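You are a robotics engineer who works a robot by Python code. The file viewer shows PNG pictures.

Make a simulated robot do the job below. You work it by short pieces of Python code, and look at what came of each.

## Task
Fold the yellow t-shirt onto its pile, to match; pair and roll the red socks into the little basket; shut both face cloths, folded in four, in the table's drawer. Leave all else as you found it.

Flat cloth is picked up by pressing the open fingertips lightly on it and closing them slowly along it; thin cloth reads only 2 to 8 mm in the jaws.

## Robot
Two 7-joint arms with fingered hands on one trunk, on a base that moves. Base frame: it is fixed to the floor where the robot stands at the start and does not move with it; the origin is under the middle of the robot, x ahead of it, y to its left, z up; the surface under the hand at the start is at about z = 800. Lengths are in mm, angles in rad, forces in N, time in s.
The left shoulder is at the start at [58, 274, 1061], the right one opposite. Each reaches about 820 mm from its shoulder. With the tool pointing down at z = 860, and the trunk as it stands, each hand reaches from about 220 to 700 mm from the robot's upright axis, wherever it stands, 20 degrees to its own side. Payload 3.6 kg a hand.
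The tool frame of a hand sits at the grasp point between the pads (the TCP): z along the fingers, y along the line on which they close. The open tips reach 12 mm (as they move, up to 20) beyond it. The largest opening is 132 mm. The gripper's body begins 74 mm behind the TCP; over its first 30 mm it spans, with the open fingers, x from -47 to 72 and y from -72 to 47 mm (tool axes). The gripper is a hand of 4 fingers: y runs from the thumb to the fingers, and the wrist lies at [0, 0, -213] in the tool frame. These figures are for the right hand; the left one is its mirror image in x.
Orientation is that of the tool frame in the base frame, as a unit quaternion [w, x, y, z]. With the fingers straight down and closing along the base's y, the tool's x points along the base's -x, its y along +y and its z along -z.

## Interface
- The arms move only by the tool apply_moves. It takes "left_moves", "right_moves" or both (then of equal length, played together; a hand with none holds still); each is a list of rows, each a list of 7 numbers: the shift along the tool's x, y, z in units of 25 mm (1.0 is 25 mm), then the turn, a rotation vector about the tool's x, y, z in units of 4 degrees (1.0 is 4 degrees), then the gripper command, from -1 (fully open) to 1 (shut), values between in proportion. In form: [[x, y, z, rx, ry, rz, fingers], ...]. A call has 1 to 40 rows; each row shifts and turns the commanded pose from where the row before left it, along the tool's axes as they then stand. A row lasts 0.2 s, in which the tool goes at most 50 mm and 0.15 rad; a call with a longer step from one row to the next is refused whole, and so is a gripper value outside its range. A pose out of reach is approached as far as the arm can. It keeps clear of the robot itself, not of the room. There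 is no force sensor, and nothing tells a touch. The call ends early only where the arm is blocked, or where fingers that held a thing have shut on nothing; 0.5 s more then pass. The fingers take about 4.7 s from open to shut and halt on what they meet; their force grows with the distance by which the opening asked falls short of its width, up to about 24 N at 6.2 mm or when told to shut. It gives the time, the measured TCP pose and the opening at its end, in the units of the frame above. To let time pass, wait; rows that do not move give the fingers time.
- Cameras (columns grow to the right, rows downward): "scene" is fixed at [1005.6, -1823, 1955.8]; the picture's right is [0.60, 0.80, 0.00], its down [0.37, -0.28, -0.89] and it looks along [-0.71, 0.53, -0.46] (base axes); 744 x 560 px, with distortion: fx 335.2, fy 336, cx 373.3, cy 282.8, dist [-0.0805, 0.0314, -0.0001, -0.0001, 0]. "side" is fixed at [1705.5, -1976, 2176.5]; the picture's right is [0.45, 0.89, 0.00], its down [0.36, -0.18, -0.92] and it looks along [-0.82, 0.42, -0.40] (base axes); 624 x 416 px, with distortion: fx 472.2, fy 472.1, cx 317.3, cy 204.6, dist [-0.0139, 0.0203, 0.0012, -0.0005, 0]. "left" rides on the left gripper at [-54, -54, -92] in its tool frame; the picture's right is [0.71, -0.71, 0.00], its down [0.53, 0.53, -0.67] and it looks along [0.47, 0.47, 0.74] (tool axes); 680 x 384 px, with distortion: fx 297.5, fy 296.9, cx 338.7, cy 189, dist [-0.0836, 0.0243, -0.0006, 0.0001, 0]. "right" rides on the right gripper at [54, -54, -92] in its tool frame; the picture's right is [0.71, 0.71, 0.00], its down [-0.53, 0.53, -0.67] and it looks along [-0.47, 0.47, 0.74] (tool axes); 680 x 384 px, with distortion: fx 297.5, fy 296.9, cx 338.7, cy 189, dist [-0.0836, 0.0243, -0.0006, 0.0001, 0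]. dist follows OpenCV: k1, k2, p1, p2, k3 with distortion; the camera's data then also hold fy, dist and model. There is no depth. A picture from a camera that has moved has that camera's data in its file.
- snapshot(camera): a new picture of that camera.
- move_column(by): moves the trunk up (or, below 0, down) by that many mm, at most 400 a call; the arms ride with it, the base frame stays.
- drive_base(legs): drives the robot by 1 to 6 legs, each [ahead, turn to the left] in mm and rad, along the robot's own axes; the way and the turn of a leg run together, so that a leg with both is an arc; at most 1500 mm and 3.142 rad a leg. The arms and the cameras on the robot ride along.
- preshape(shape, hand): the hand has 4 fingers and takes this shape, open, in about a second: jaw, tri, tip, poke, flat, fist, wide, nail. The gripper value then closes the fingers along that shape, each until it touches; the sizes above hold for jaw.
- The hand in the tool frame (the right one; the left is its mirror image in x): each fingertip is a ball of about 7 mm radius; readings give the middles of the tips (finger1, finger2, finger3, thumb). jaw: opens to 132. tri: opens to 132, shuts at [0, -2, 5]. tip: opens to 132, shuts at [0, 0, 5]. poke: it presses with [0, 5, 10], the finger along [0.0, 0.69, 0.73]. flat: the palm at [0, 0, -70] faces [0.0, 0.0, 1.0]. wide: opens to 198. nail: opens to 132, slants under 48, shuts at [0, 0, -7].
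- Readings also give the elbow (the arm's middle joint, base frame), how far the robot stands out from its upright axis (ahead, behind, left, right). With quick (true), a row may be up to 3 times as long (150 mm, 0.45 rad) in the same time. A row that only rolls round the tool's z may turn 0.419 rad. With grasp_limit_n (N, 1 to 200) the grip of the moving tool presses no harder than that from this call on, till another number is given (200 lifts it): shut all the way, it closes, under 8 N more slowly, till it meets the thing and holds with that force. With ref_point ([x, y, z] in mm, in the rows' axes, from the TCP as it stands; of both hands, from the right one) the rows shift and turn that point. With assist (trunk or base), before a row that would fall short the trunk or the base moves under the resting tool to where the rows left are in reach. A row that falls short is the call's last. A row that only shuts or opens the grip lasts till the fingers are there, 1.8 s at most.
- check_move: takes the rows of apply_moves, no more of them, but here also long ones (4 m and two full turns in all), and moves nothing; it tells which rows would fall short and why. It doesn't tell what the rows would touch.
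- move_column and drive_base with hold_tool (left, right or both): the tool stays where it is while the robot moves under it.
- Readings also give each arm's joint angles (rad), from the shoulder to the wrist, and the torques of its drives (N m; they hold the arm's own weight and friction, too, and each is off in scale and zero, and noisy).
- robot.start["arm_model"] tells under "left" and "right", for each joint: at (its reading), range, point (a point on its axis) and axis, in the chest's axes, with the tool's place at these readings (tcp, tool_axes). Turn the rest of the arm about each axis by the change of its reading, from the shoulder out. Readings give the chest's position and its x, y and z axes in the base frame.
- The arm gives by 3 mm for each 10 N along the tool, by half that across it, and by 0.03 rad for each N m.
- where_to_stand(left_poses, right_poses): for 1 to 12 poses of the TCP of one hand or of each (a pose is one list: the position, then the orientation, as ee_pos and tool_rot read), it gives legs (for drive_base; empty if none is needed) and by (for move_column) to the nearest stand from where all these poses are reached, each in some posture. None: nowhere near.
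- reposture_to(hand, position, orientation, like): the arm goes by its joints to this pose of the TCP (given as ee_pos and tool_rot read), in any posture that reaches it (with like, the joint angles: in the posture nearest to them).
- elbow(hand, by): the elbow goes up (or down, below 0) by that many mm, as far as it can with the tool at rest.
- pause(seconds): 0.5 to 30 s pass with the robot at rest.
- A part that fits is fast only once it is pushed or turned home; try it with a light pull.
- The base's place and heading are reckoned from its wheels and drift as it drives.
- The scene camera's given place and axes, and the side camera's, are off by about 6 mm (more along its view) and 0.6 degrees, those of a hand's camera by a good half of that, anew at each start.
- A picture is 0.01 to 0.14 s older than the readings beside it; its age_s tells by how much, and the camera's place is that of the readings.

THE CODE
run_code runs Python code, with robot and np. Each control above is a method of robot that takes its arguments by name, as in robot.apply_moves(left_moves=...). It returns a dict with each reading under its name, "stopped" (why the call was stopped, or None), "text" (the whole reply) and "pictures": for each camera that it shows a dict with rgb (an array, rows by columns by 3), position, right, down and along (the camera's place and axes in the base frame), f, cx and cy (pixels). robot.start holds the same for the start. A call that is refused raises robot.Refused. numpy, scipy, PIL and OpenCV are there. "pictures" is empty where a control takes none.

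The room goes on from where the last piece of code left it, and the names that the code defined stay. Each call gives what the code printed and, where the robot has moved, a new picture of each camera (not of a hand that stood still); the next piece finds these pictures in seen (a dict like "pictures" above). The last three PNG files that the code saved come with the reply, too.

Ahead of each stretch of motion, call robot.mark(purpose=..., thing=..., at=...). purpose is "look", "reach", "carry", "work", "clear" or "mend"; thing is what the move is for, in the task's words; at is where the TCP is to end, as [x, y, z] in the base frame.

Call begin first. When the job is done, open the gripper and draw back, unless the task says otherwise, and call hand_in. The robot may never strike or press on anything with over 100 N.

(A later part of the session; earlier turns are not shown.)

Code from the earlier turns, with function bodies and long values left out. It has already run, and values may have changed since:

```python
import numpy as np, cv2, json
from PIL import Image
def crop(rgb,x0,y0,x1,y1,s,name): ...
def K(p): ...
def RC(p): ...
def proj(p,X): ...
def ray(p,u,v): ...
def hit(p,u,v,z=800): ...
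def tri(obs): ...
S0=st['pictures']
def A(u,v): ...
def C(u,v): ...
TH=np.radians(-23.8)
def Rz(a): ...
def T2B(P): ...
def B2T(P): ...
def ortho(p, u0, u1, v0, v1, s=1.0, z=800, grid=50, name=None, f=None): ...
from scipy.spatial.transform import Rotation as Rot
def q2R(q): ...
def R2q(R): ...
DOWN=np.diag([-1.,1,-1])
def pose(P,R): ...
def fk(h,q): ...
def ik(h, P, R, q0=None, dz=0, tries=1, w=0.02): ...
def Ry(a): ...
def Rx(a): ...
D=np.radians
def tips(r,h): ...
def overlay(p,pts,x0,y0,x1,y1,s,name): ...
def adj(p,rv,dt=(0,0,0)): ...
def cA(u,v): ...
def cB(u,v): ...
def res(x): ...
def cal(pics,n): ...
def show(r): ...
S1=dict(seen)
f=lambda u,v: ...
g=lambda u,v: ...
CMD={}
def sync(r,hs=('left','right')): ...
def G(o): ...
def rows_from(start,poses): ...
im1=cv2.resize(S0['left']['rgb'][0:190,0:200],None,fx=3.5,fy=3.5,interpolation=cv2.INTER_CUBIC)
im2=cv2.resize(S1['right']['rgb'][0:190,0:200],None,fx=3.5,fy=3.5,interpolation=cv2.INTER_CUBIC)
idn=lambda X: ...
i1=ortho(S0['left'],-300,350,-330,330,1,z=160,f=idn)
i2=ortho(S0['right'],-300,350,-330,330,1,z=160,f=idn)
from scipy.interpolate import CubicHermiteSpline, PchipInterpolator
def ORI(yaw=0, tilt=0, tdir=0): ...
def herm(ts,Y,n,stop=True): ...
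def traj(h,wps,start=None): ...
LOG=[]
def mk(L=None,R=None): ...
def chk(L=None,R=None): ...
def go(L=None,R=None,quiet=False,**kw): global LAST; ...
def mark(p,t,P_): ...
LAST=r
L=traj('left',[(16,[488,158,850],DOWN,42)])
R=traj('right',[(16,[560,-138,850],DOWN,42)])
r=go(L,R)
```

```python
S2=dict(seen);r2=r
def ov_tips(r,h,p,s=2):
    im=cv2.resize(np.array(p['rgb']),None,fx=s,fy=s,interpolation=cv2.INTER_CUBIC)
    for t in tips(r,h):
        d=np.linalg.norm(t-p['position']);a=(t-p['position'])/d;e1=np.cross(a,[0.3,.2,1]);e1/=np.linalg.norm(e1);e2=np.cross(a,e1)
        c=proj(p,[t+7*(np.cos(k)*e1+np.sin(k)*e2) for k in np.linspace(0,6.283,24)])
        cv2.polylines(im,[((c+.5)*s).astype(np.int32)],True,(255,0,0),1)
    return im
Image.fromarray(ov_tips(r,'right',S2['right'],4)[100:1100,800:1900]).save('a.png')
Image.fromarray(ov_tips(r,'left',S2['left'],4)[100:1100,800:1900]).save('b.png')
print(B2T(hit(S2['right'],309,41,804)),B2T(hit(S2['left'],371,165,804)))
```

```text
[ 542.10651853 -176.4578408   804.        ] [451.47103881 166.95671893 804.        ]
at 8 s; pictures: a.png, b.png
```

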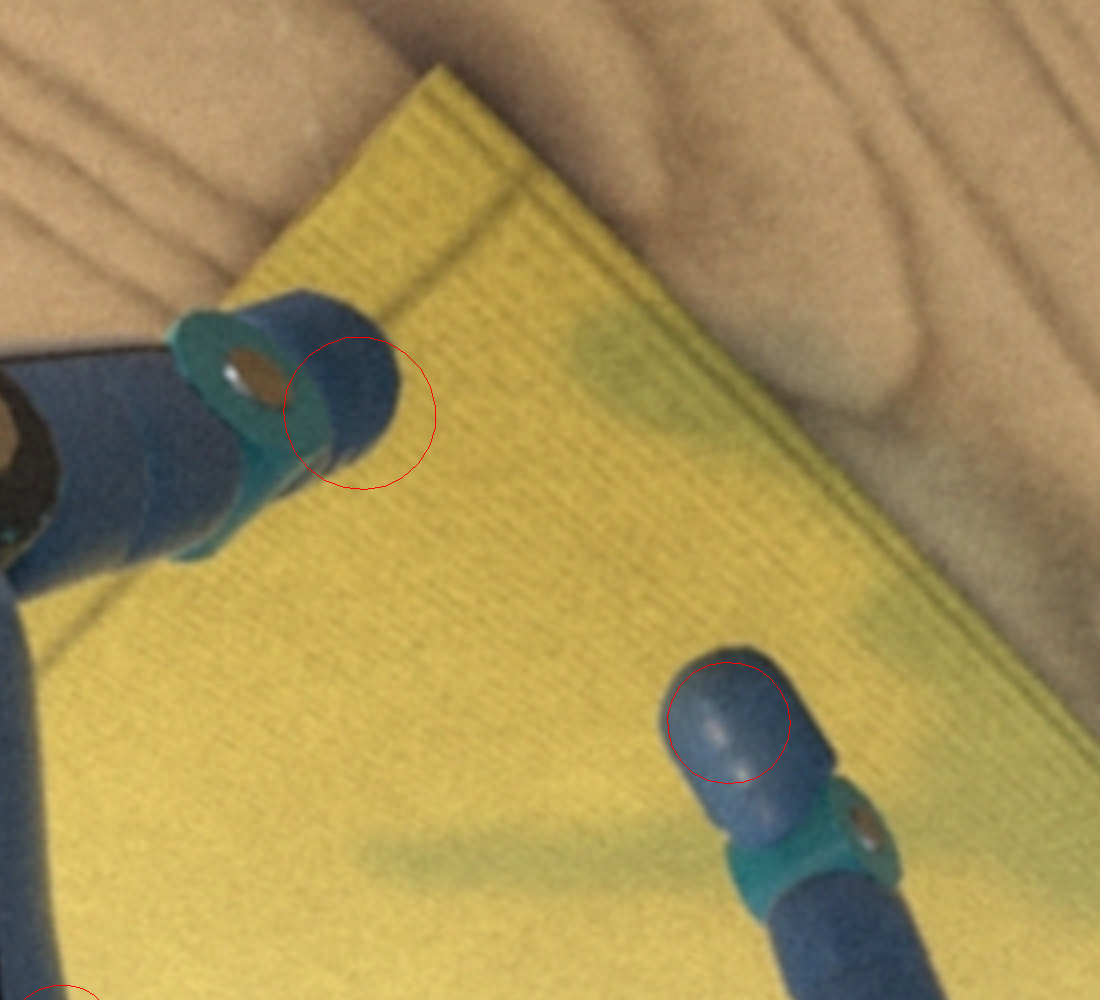

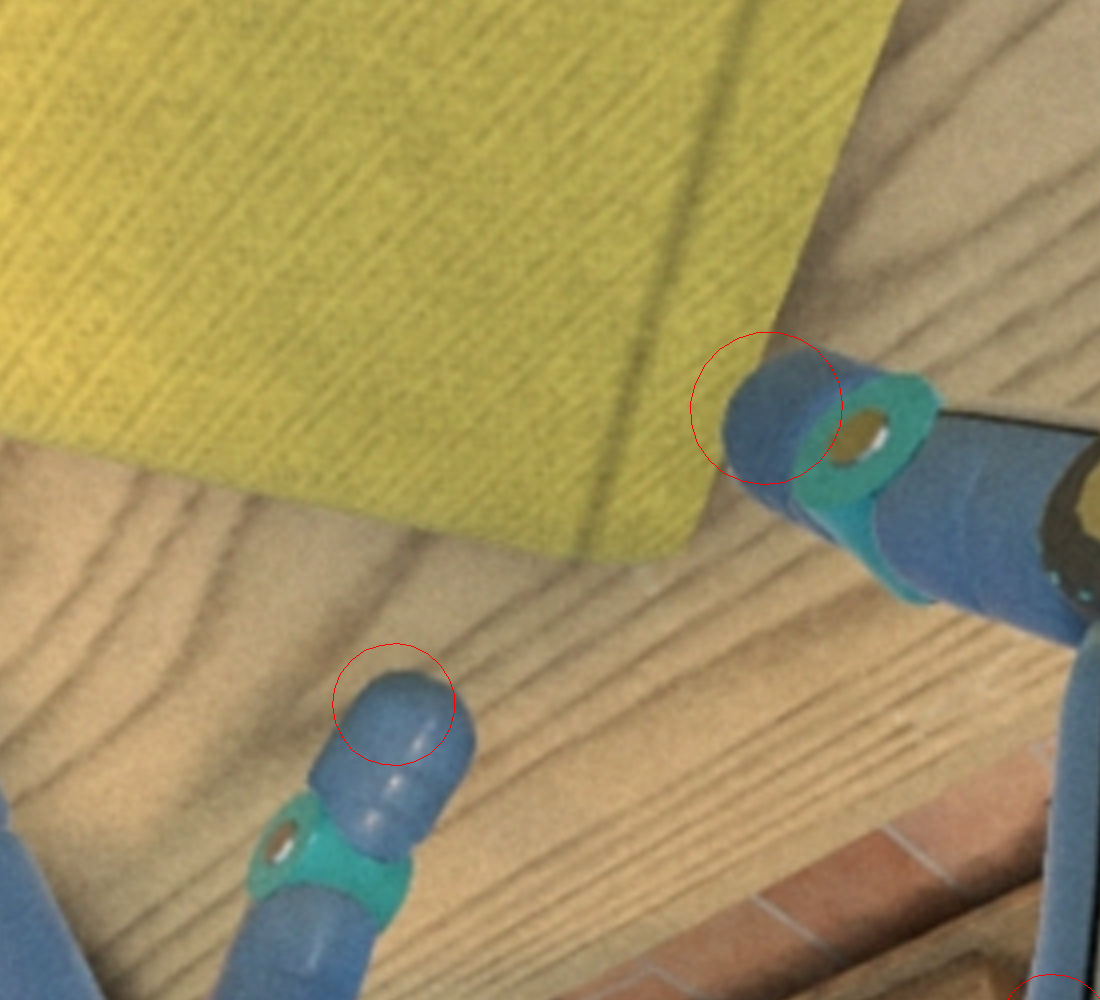

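```python
def woodmask(im):
    hsv=cv2.cvtColor(cv2.GaussianBlur(im,(5,5),0),cv2.COLOR_RGB2HSV)
    return ((hsv[...,0]>=11)&(hsv[...,0]<=21)&(hsv[...,1]>50)&(hsv[...,1]<150)&(hsv[...,2]>90)).astype(np.uint8)
def hp(im):
    g=cv2.cvtColor(im,cv2.COLOR_RGB2GRAY).astype(np.float32);return cv2.GaussianBlur(g,(0,0),1.2)-cv2.GaussianBlur(g,(0,0),6)
def matches(p,q,u0,u1,v0,v1,z=802,w=24,sr=22,thr=.6,step=24):
    a=ortho(p,u0,u1,v0,v1,1,z,0);b=ortho(q,u0,u1,v0,v1,1,z,0);ma,mb=woodmask(a),woodmask(b);ga,gb=hp(a),hp(b);out=[]
    for y in range(w+sr,a.shape[0]-w-sr,step):
        for x in range(w+sr,a.shape[1]-w-sr,step):
            if ma[y-w:y+w,x-w:x+w].mean()<.97 or mb[y-w:y+w,x-w:x+w].mean()<.85:continue
            c=cv2.matchTemplate(gb[y-w-sr:y+w+sr,x-w-sr:x+w+sr],ga[y-w:y+w,x-w:x+w],cv2.TM_CCOEFF_NORMED)
            _,m,_,(i,j)=cv2.minMaxLoc(c)
            c2=c.copy();cv2.circle(c2,(i,j),6,-1,-1)
            if m>thr and m-c2.max()>.04 and 0<i<2*sr and 0<j<2*sr:
                Pa=np.array([u1-y,v1-x,z]);Pb=np.array([u1-(y+j-sr),v1-(x+i-sr),z]);out.append((Pa,Pb,m))
    return out
for n,p,q in [('R1-R2',S1['right'],S2['right']),('L1-L2',S1['left'],S2['left']),('L1-R2',S1['left'],S2['right'])]:
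    M=matches(p,q,340,700,-420,420);print(n,len(M))
    for Pa,Pb,m in M[:14]:
        X,e=tri([(p,*proj(p,T2B(Pa))),(q,*proj(q,T2B(Pb)))]);print(Pa,Pb-Pa,round(m,2),B2T(X).round(1),round(e[0],1))
```

```text
R1-R2 4
[510 -58 802] [-2  5  0] 0.82 [508.8 -57.3 803.7] 2.0
[510 -82 802] [-2  5  0] 0.9 [508.9 -80.6 803.3] 2.2
[ 510 -106  802] [-2  4  0] 0.93 [ 509.  -104.6  803. ] 2.0
[486 -82 802] [-2  2  0] 0.74 [484.8 -82.3 803.3] 1.1
L1-L2 3
[582 350 802] [-1  3  0] 0.88 [578.6 337.2 811.1] 0.1
[414 182 802] [0 1 0] 0.95 [413.7 183.  801.3] 0.4
[414  62 802] [0 0 0] 0.89 [414.  62. 802.] 0.0
L1-R2 0
at 8 s; pictures: none, as the robot has not moved
```

```python
mark('reach','yellow t-shirt',[484,152,815])
r=go(traj('left',[(5,[485,152,815])]),traj('right',[(5,[555,-139,815])]))
for h in ('left','right'):print(r2[h+'_joint torques'],r[h+'_joint torques'])
```

```text
left at [484.3 152.2 816.6] err [-0.7  0.2  1.6] [ 0.001 -0.004  0.001] open 42.6 tips [[-96.9, -0.1, -8.8], [-0.2, 26.7, 4.9], [94.9, -0.4, -8.5], [-0.6, -27.6, 4.6]] q [ 1.68  0.8  -1.54  1.68 -1.44  1.33 -0.38]
right at [ 554.3 -139.   816.5] err [-0.7 -0.   1.5] [-0.002 -0.     0.005] open 42.0 tips [[95.8, 0.6, -9.6], [-0.9, 27.9, 4.5], [-95.6, 0.8, -10.1], [0.6, -27.2, 5.1]] q [ 1.4   0.64 -1.06  1.33 -1.74  1.66  2.49]
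[14.61, 3.92, 5.4, -0.92, 0.04, -0.11, 0.0] [14.28, 3.95, 5.3, -0.52, -0.06, -0.1, -0.04]
[14.5, 5.07, 4.75, 0.44, -0.05, 0.17, -0.04] [13.69, 5.58, 4.97, 0.71, -0.11, 0.1, -0.02]
at 10 s; pictures: scene, right, left, side
```

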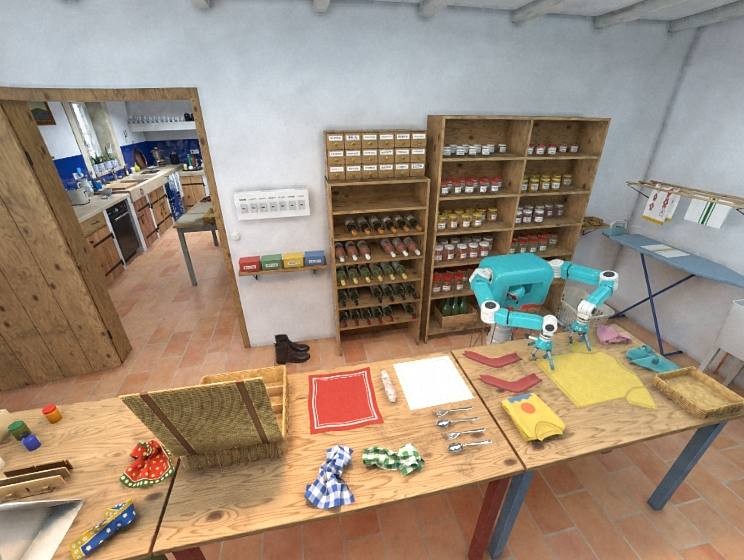

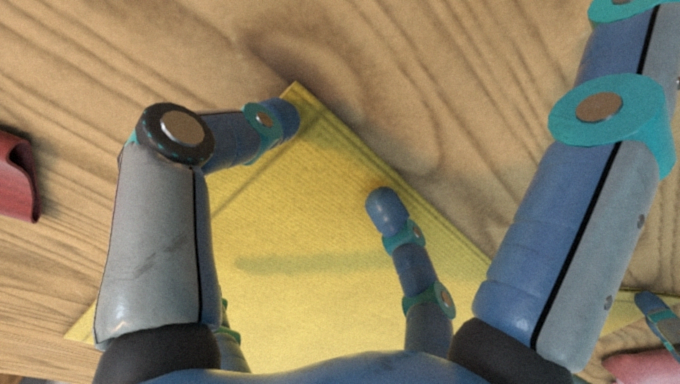

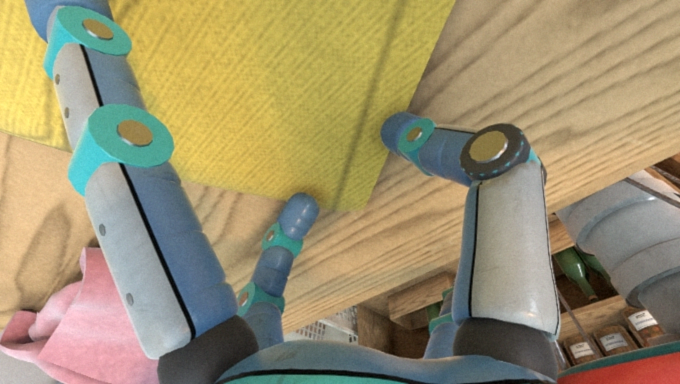

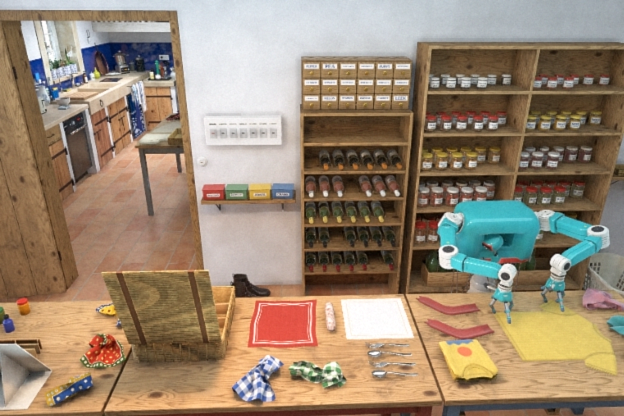

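```python
S3=dict(seen);r3=r
r=go(traj('left',[(2,[485,152,810])]),traj('right',[(2,[555,-139,810])]))
for h in ('left','right'):print(r3[h+'_joint torques'],r[h+'_joint torques'])
```

```text
left at [484.3 151.6 813.9] err [-0.7 -0.4  3.9] [-0.001 -0.004  0.001] open 42.8 tips [[-96.9, -0.1, -8.8], [-0.2, 26.7, 4.9], [94.9, -0.4, -8.5], [-0.2, -26.7, 4.9]] q [ 1.67  0.8  -1.54  1.68 -1.45  1.32 -0.38]
right at [ 554.9 -139.1  813.5] err [-0.1 -0.1  3.5] [-0.002 -0.     0.005] open 42.3 tips [[95.8, 0.6, -9.6], [-0.9, 27.9, 4.5], [-95.6, 0.8, -10.1], [0.3, -27.4, 4.8]] q [ 1.39  0.64 -1.07  1.32 -1.74  1.66  2.48]
[14.28, 3.95, 5.3, -0.52, -0.06, -0.1, -0.04] [12.84, 3.24, 4.23, -0.54, 0.03, -0.07, -0.03]
[13.69, 5.58, 4.97, 0.71, -0.11, 0.1, -0.02] [13.0, 3.46, 3.81, 0.06, 0.05, -0.02, -0.11]
at 10 s; pictures: scene, side
```

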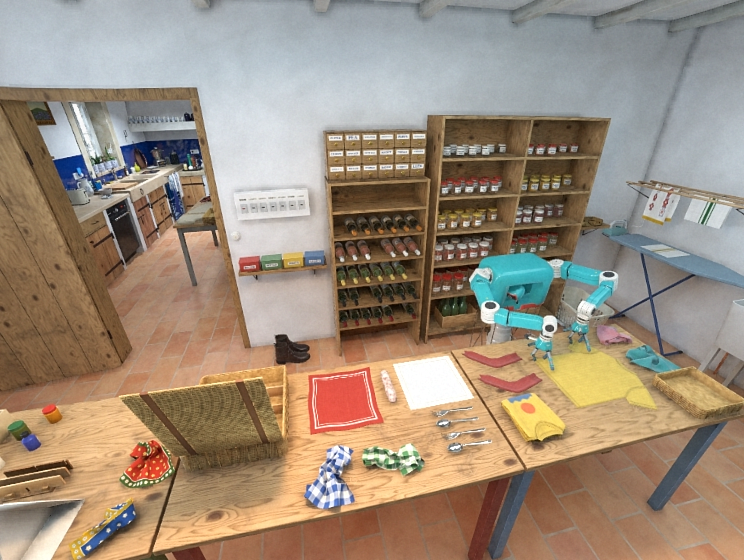

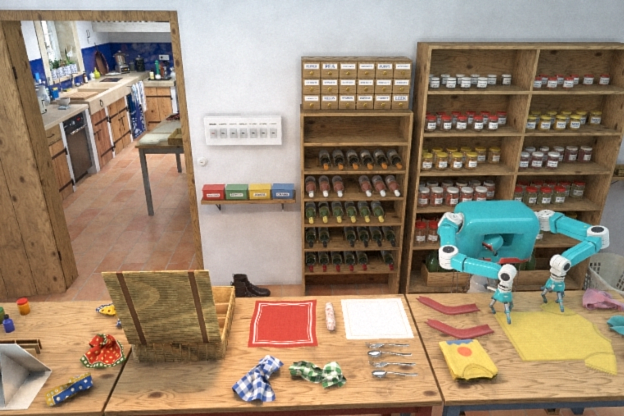

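```python
r=go(traj('left',[(10,[485,152,810.5],None,0),(12,None,None,0)]),traj('right',[(10,[555,-129,810.5],None,0),(12,None,None,0)]))
```

```text
left at [484.3 151.8 812.5] err [-0.7 -0.2  2. ] [ 0.001 -0.004  0.001] open 12.9 tips [[-79.9, 0.5, 1.6], [-0.4, 6.9, 1.5], [77.8, 0.5, 3.5], [0.3, -5.5, 2.1]] q [ 1.67  0.8  -1.54  1.68 -1.45  1.32 -0.37]
right at [ 554.2 -129.1  812. ] err [-0.8 -0.1  1.5] [ 0.    -0.002  0.005] open 12.3 tips [[79.0, 0.1, 2.5], [-0.3, 6.2, 1.1], [-76.8, 0.1, 2.9], [0.1, -4.9, 1.9]] q [ 1.4   0.62 -1.07  1.31 -1.75  1.66  2.5 ]
at 13 s; pictures: scene, right, left, side
```

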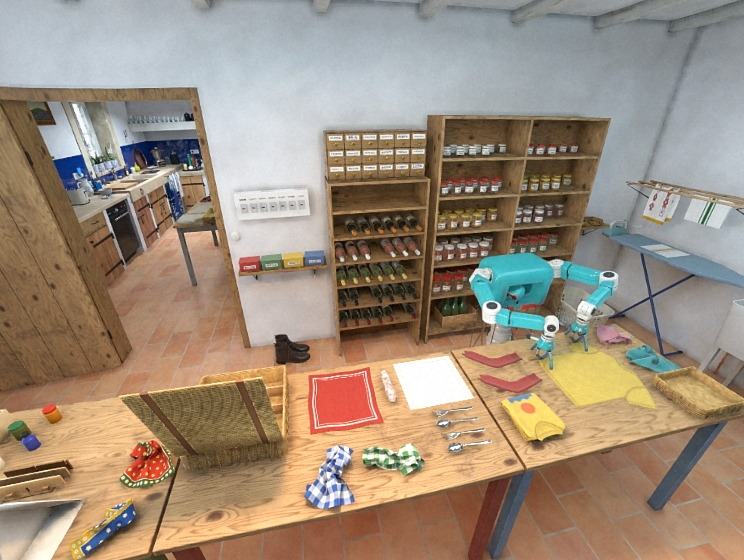

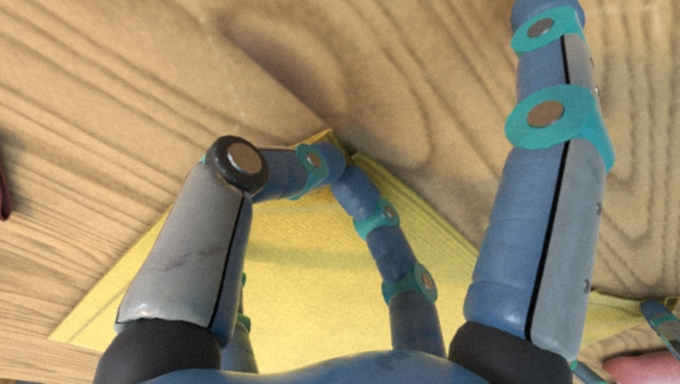

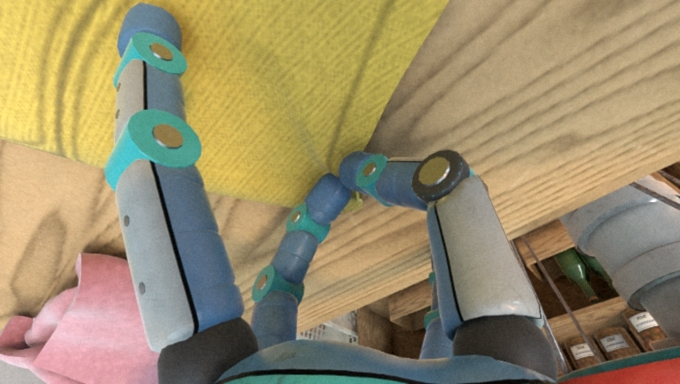

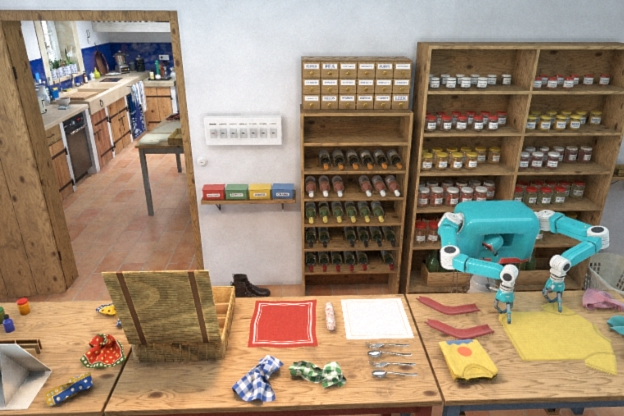

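```python
crop(seen['right']['rgb'],260,90,440,260,6,'a.png');crop(seen['left']['rgb'],260,90,440,260,6,'b.png');print(r['text'])
```

```text
time: 13.5
left_ee_pos: [504.4, -56.6, 812.5]
left_tool_rot: [0.002, 0.206, 0.979, 0.0]
left_opening: 12.9
left_shape: tip
left_fingertips: [[-79.9, 0.5, 1.6], [-0.4, 6.9, 1.5], [77.8, 0.5, 3.5], [0.3, -5.5, 2.1]]
left_joint angles: [1.672, 0.798, -1.543, 1.676, -1.447, 1.325, -0.374]
left_joint torques: [14.27, 3.44, 5.28, -0.8, -0.01, -0.08, -0.02]
left_elbow: [484.9, 226.0, 1093.0]
right_ee_pos: [455.0, -341.8, 812.0]
right_tool_rot: [0.001, 0.204, 0.979, 0.0]
right_opening: 12.3
right_shape: tip
right_fingertips: [[79.0, 0.1, 2.5], [-0.3, 6.2, 1.1], [-76.8, 0.1, 2.9], [0.1, -4.9, 1.9]]
right_joint angles: [1.398, 0.618, -1.072, 1.311, -1.747, 1.656, 2.498]
right_joint torques: [13.98, 4.62, 4.71, 0.68, 0.01, 0.12, -0.08]
right_elbow: [188.9, -458.0, 1006.9]
left joints allow a turn about the tool's z of: [2.618, -3.84]
right joints allow a turn about the tool's z of: [0.524, -5.411]
trunk travel left (down, up): [-311.0, 364.0]
robot x, y, heading: [7.0, 18.1, -0.42]
stands out: [640.0, 250.0, 450.0, 440.0]
chest position: [25.3, 8.5, 1034.9]
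chest axes: [[0.9099, -0.4055, -0.0879], [0.4071, 0.9134, 0.0], [0.0803, -0.0358, 0.9961]]
at 13 s; pictures: a.png, b.png
```

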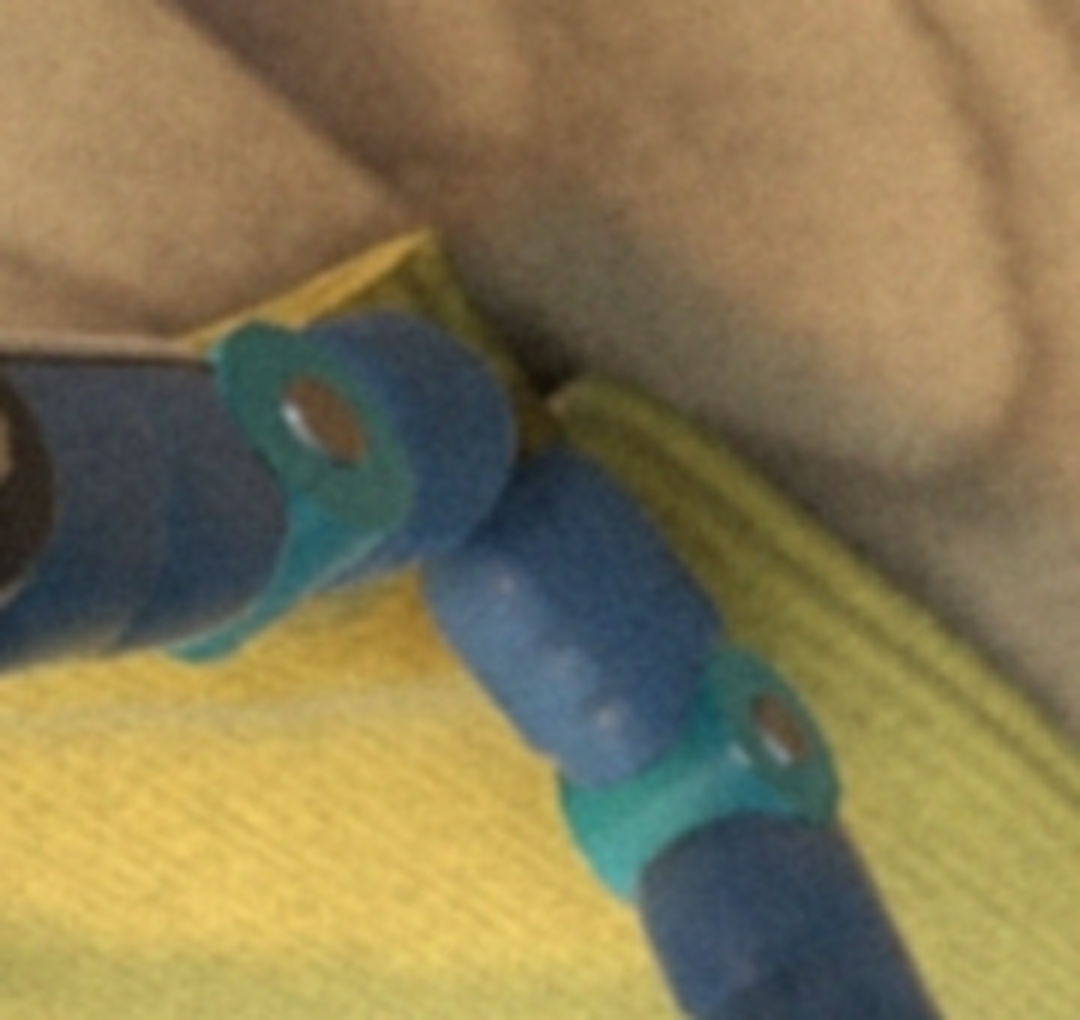

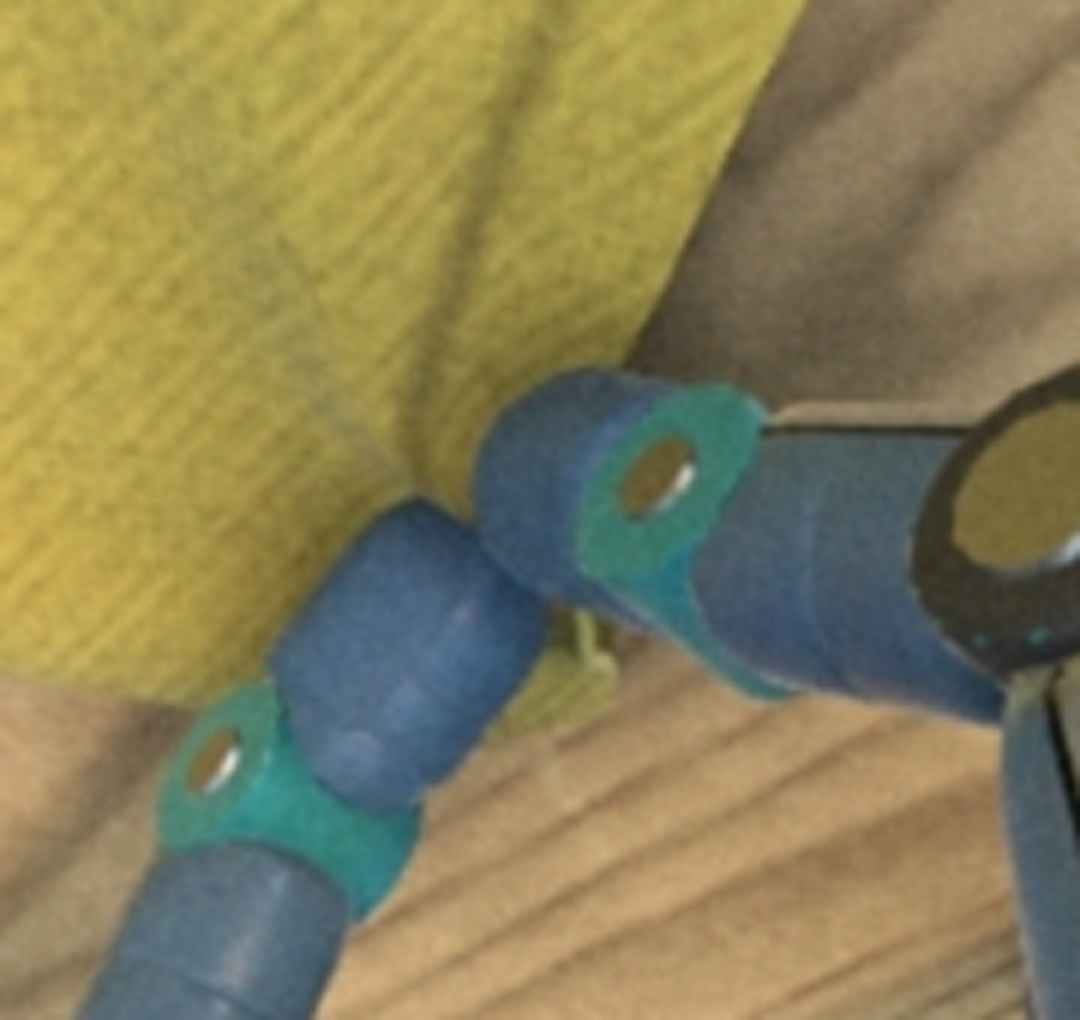

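```python
mark('work','yellow t-shirt',[365,152,835])
r=go(traj('left',[(5,[465,152,838])]),traj('right',[(5,[535,-129,838])]))
```

```text
left at [464.6 151.8 840.7] err [-0.4 -0.2  2.7] [ 0.001 -0.006  0.001] open 12.9 tips [[-73.9, -0.8, 3.7], [0.0, 6.2, 0.6], [75.4, -0.2, 4.0], [0.3, -5.5, 2.1]] q [ 1.71  0.84 -1.52  1.77 -1.41  1.36 -0.32]
right at [ 534.5 -129.4  839.7] err [-0.5 -0.4  1.7] [ 0.    -0.002  0.003] open 11.8 tips [[74.3, -0.1, 4.0], [-0.3, 6.2, 1.1], [-74.1, 0.0, 3.7], [0.1, -4.9, 1.9]] q [ 1.42  0.67 -1.04  1.43 -1.71  1.71  2.57]
at 15 s; pictures: scene, right, left, side
```

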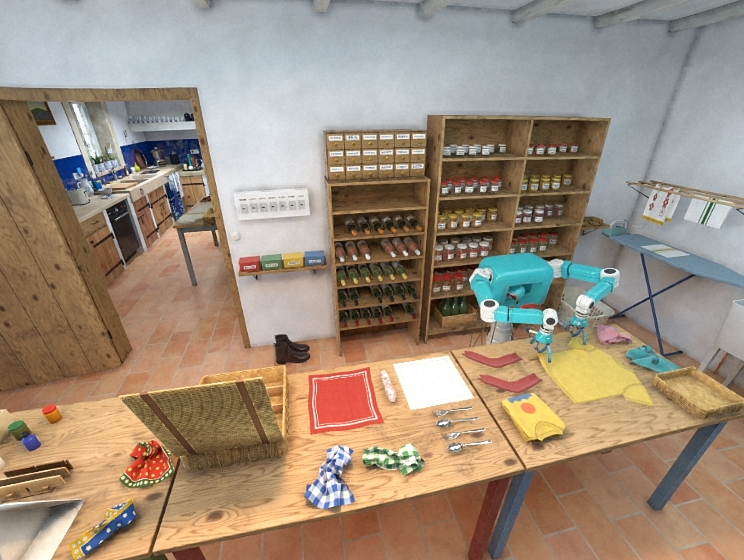

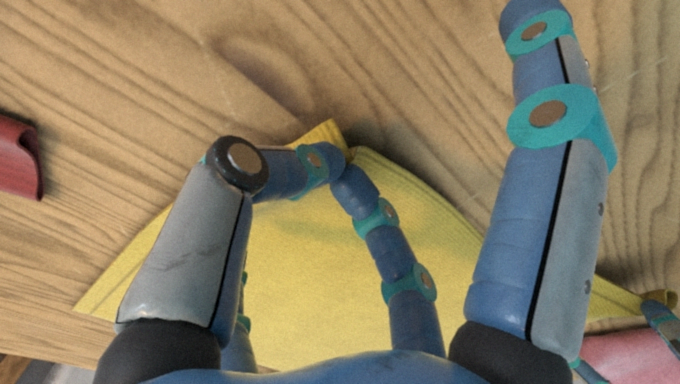

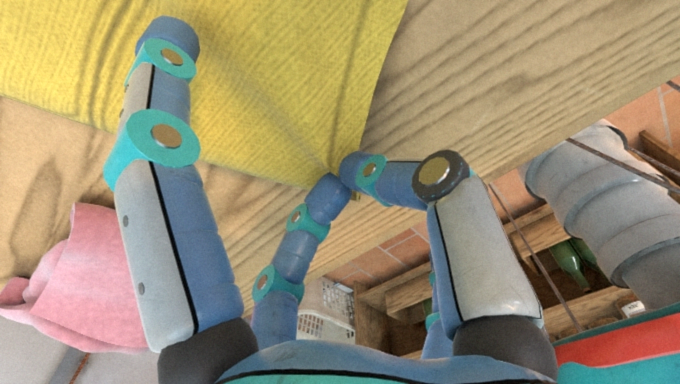

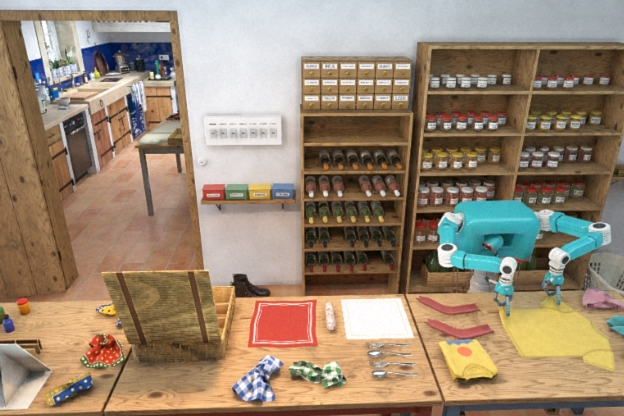

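```python
L=traj('left',[(8,[365,152,834])]);R=traj('right',[(8,[435,-129,834])])
if chk(L,R): r=go(L,R)
def top(u0=330,u1=1130,v0=-620,v1=680,s=1,z=804,cam='scene',name='a.png',pics=None):
    p=cal(pics,cam) if pics else cal({cam:robot.snapshot(camera=cam)['pictures'][cam]},cam)
    return ortho(p,u0,u1,v0,v1,s,z=z,name=name)
top(330,950,-260,380,1.8);
```

```text
left_moves 8 max step 18.4 max rot 0.0
right_moves 8 max step 18.4 max rot 0.0
every row is in reach
left at [364.6 151.9 836.4] err [-0.4 -0.1  2.4] [ 0.    -0.002 -0.002] open 12.9 tips [[-73.9, -0.8, 3.7], [0.0, 6.2, 0.6], [75.4, -0.2, 4.0], [0.3, -5.5, 2.1]] q [ 1.74  0.92 -1.53  2.17 -1.46  1.31  0.  ]
right at [ 434.7 -129.8  835.4] err [-0.3 -0.8  1.4] [-0.001  0.006  0.003] open 11.8 tips [[74.3, -0.1, 4.0], [-0.3, 6.2, 1.1], [-74.1, 0.0, 3.7], [0.1, -4.9, 1.9]] q [ 1.32  0.79 -1.02  1.89 -1.66  1.74  2.89]
at 17 s; pictures: scene, right, left, side, a.png
```

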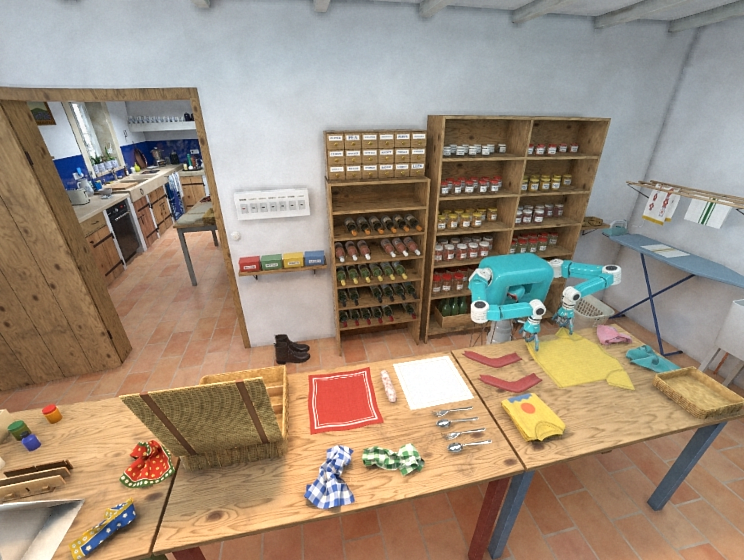

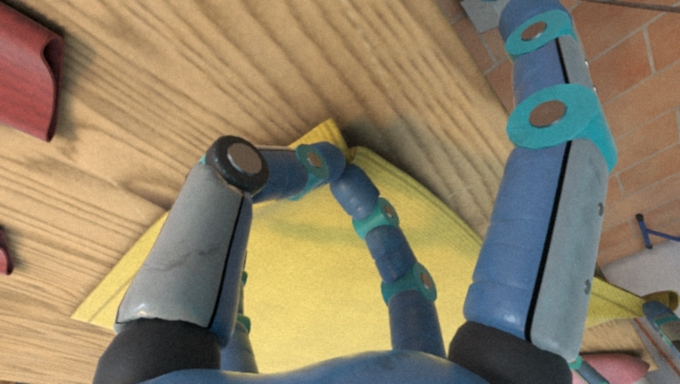

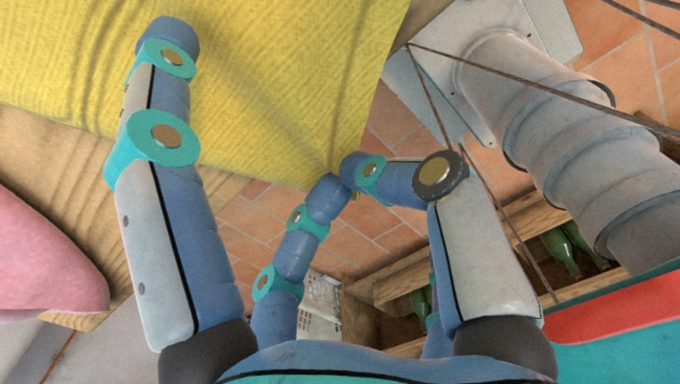

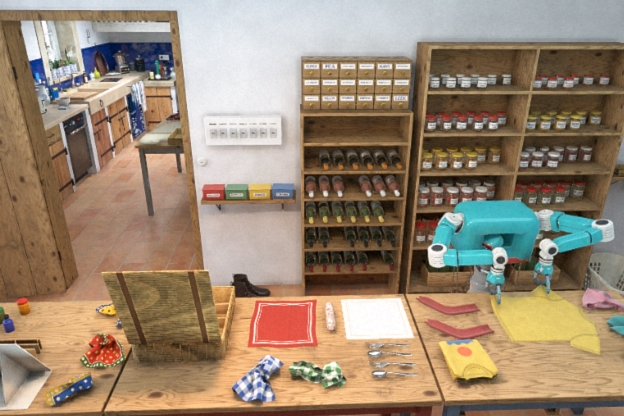

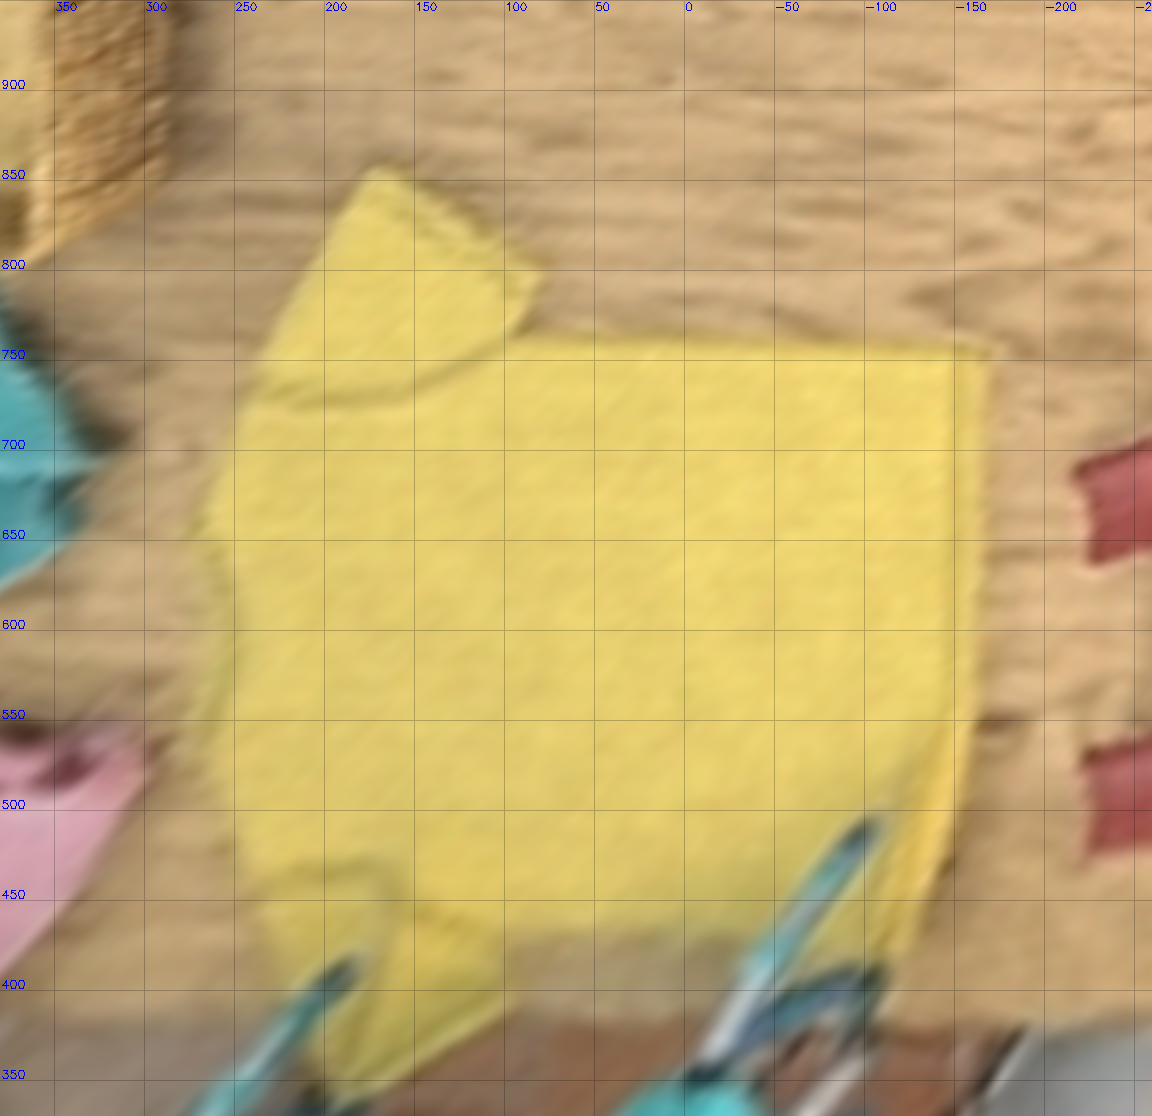

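```python
def arc(h,P1,H,n,R1=None,o=None,zb=None,a0=0.):
    # half ellipse from the present commanded place to P1, bulging up by H
    P0,R0,o0=CMD[h];P1=np.array(P1,float);out=[]
    rv=Rot.from_matrix((R1 if R1 is not None else R0)@R0.T).as_rotvec()
    for i in range(1,n+1):
        s=i/n;s=0.35*s+0.65*(3*s*s-2*s**3);th=np.pi*s;w=(1-np.cos(th))/2
        out.append((P0+(P1-P0)*w+np.array([0,0,H*np.sin(th)]),Rot.from_rotvec(rv*w).as_matrix()@R0,o0 if o is None else o))
    return out
mark('work','yellow t-shirt',[624,152,828])
L=arc('left',[624,152,828],92,16);R=arc('right',[545,-131,828],34,16)
if chk(L,R): r=go(L,R)
top(330,950,-260,380,1.8);
```

```text
left_moves 16 max step 33.4 max rot 0.0
right_moves 16 max step 14.2 max rot 0.0
every row is in reach
left at [623.4 151.8 829.5] err [-0.6 -0.2  1.5] [-0.     0.002  0.   ] open 12.9 tips [[-73.9, -0.8, 3.7], [0.0, 6.2, 0.6], [75.4, -0.2, 4.0], [0.3, -5.5, 2.1]] q [ 1.68  0.45 -1.49  0.76 -1.37  1.47 -0.93]
right at [ 544.5 -131.1  829.3] err [-0.5 -0.1  1.3] [0.002 0.002 0.005] open 11.8 tips [[74.3, -0.1, 4.0], [-0.3, 6.2, 1.1], [-74.1, 0.0, 3.7], [0.1, -4.9, 1.9]] q [ 1.41  0.65 -1.06  1.37 -1.72  1.69  2.53]
at 21 s; pictures: scene, right, left, side, a.png
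```

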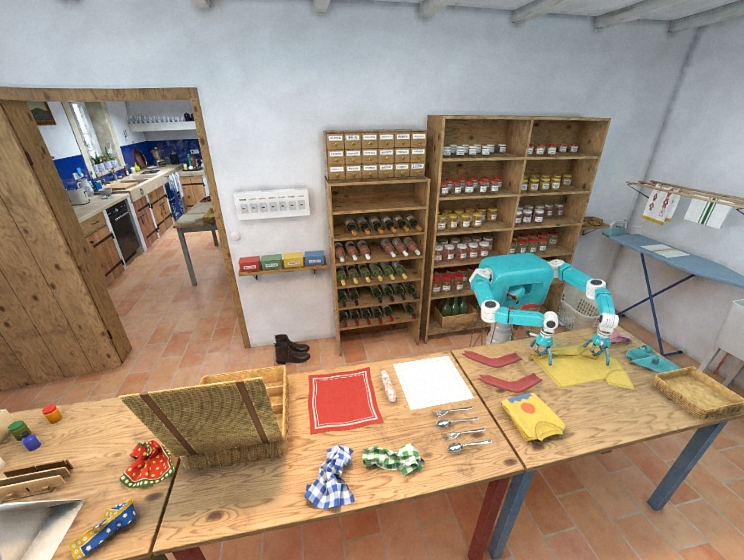

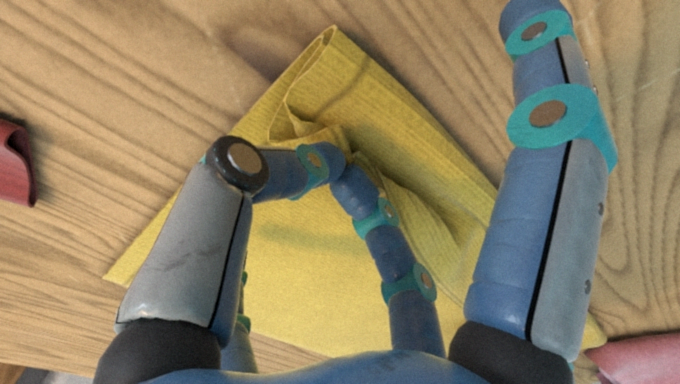

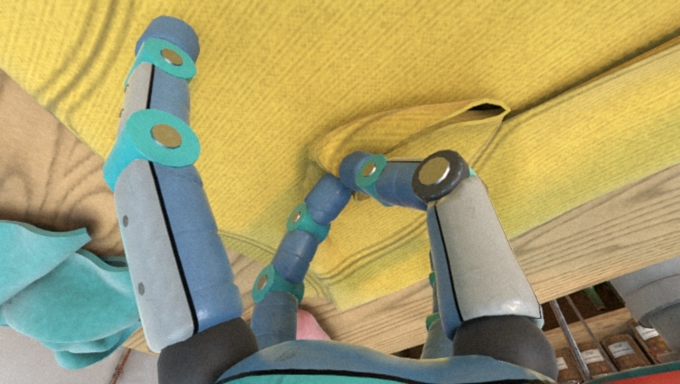

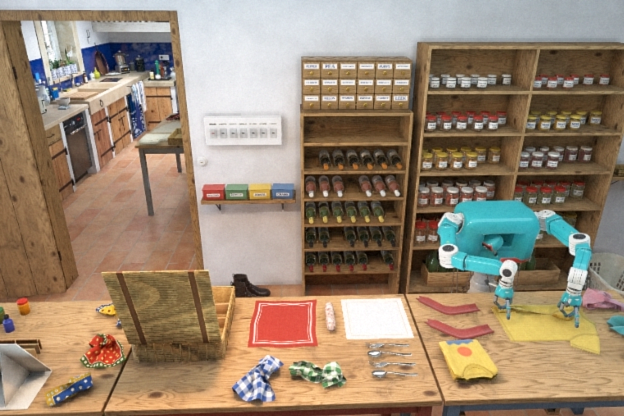

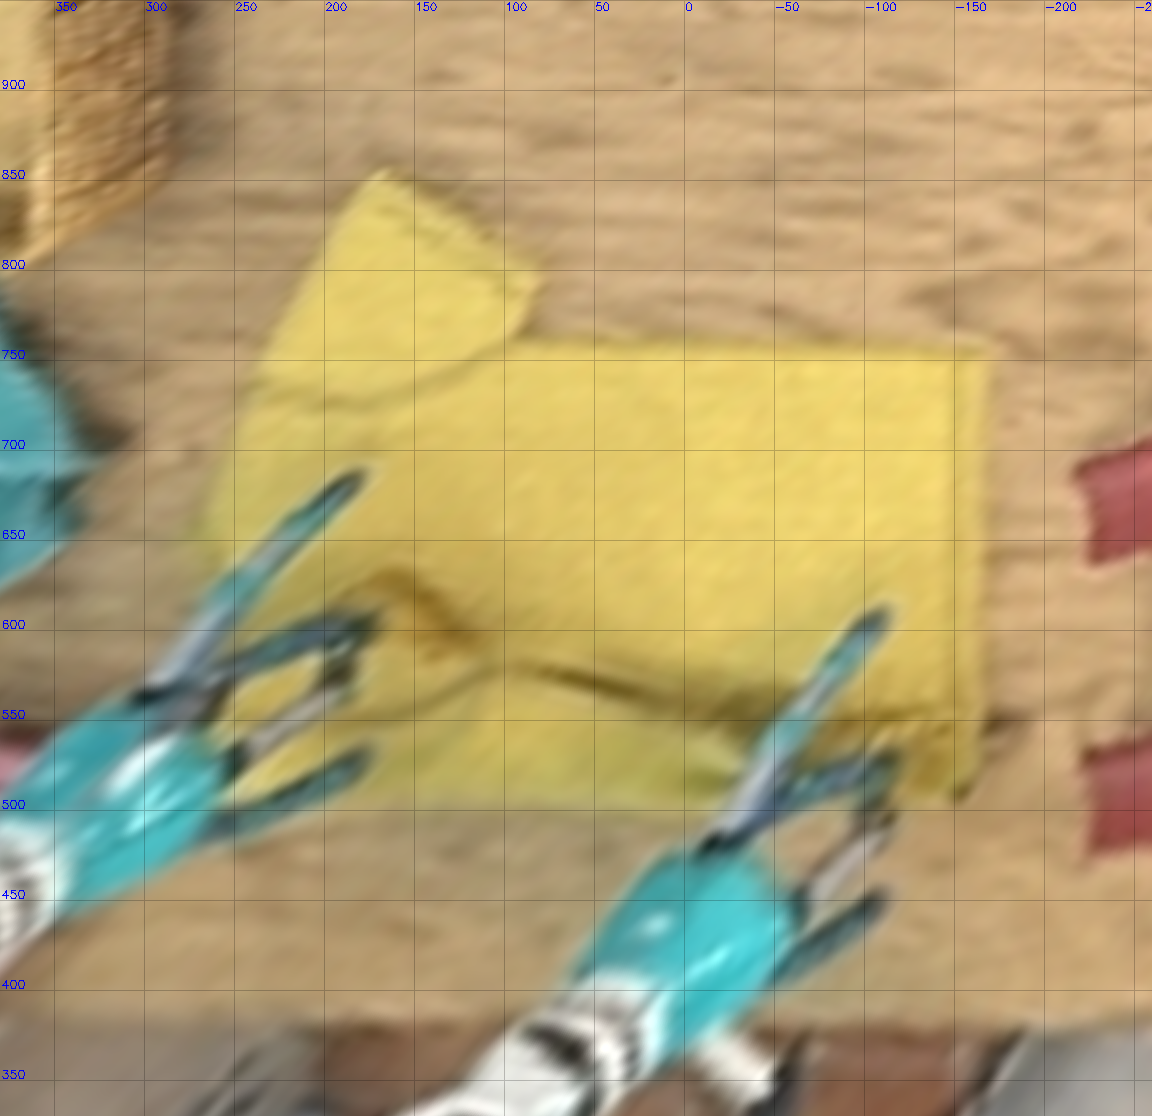

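```python
crop(seen['right']['rgb'],180,10,520,300,3.5,'a.png');crop(seen['left']['rgb'],220,60,560,330,3.5,'b.png')
print(B2T(hit(seen['right'],333,25,806)),B2T(hit(seen['right'],495,186,806)),B2T(hit(seen['left'],337,308,806)),B2T(hit(seen['left'],670,152,806)))
```

```text
[ 510.65287607 -168.99424193  806.        ] [504.24275738 -55.05117455 806.        ] [508.97180171 268.52582969 806.        ] [502.9607058   36.13199772 806.        ]
at 21 s; pictures: a.png, b.png
```

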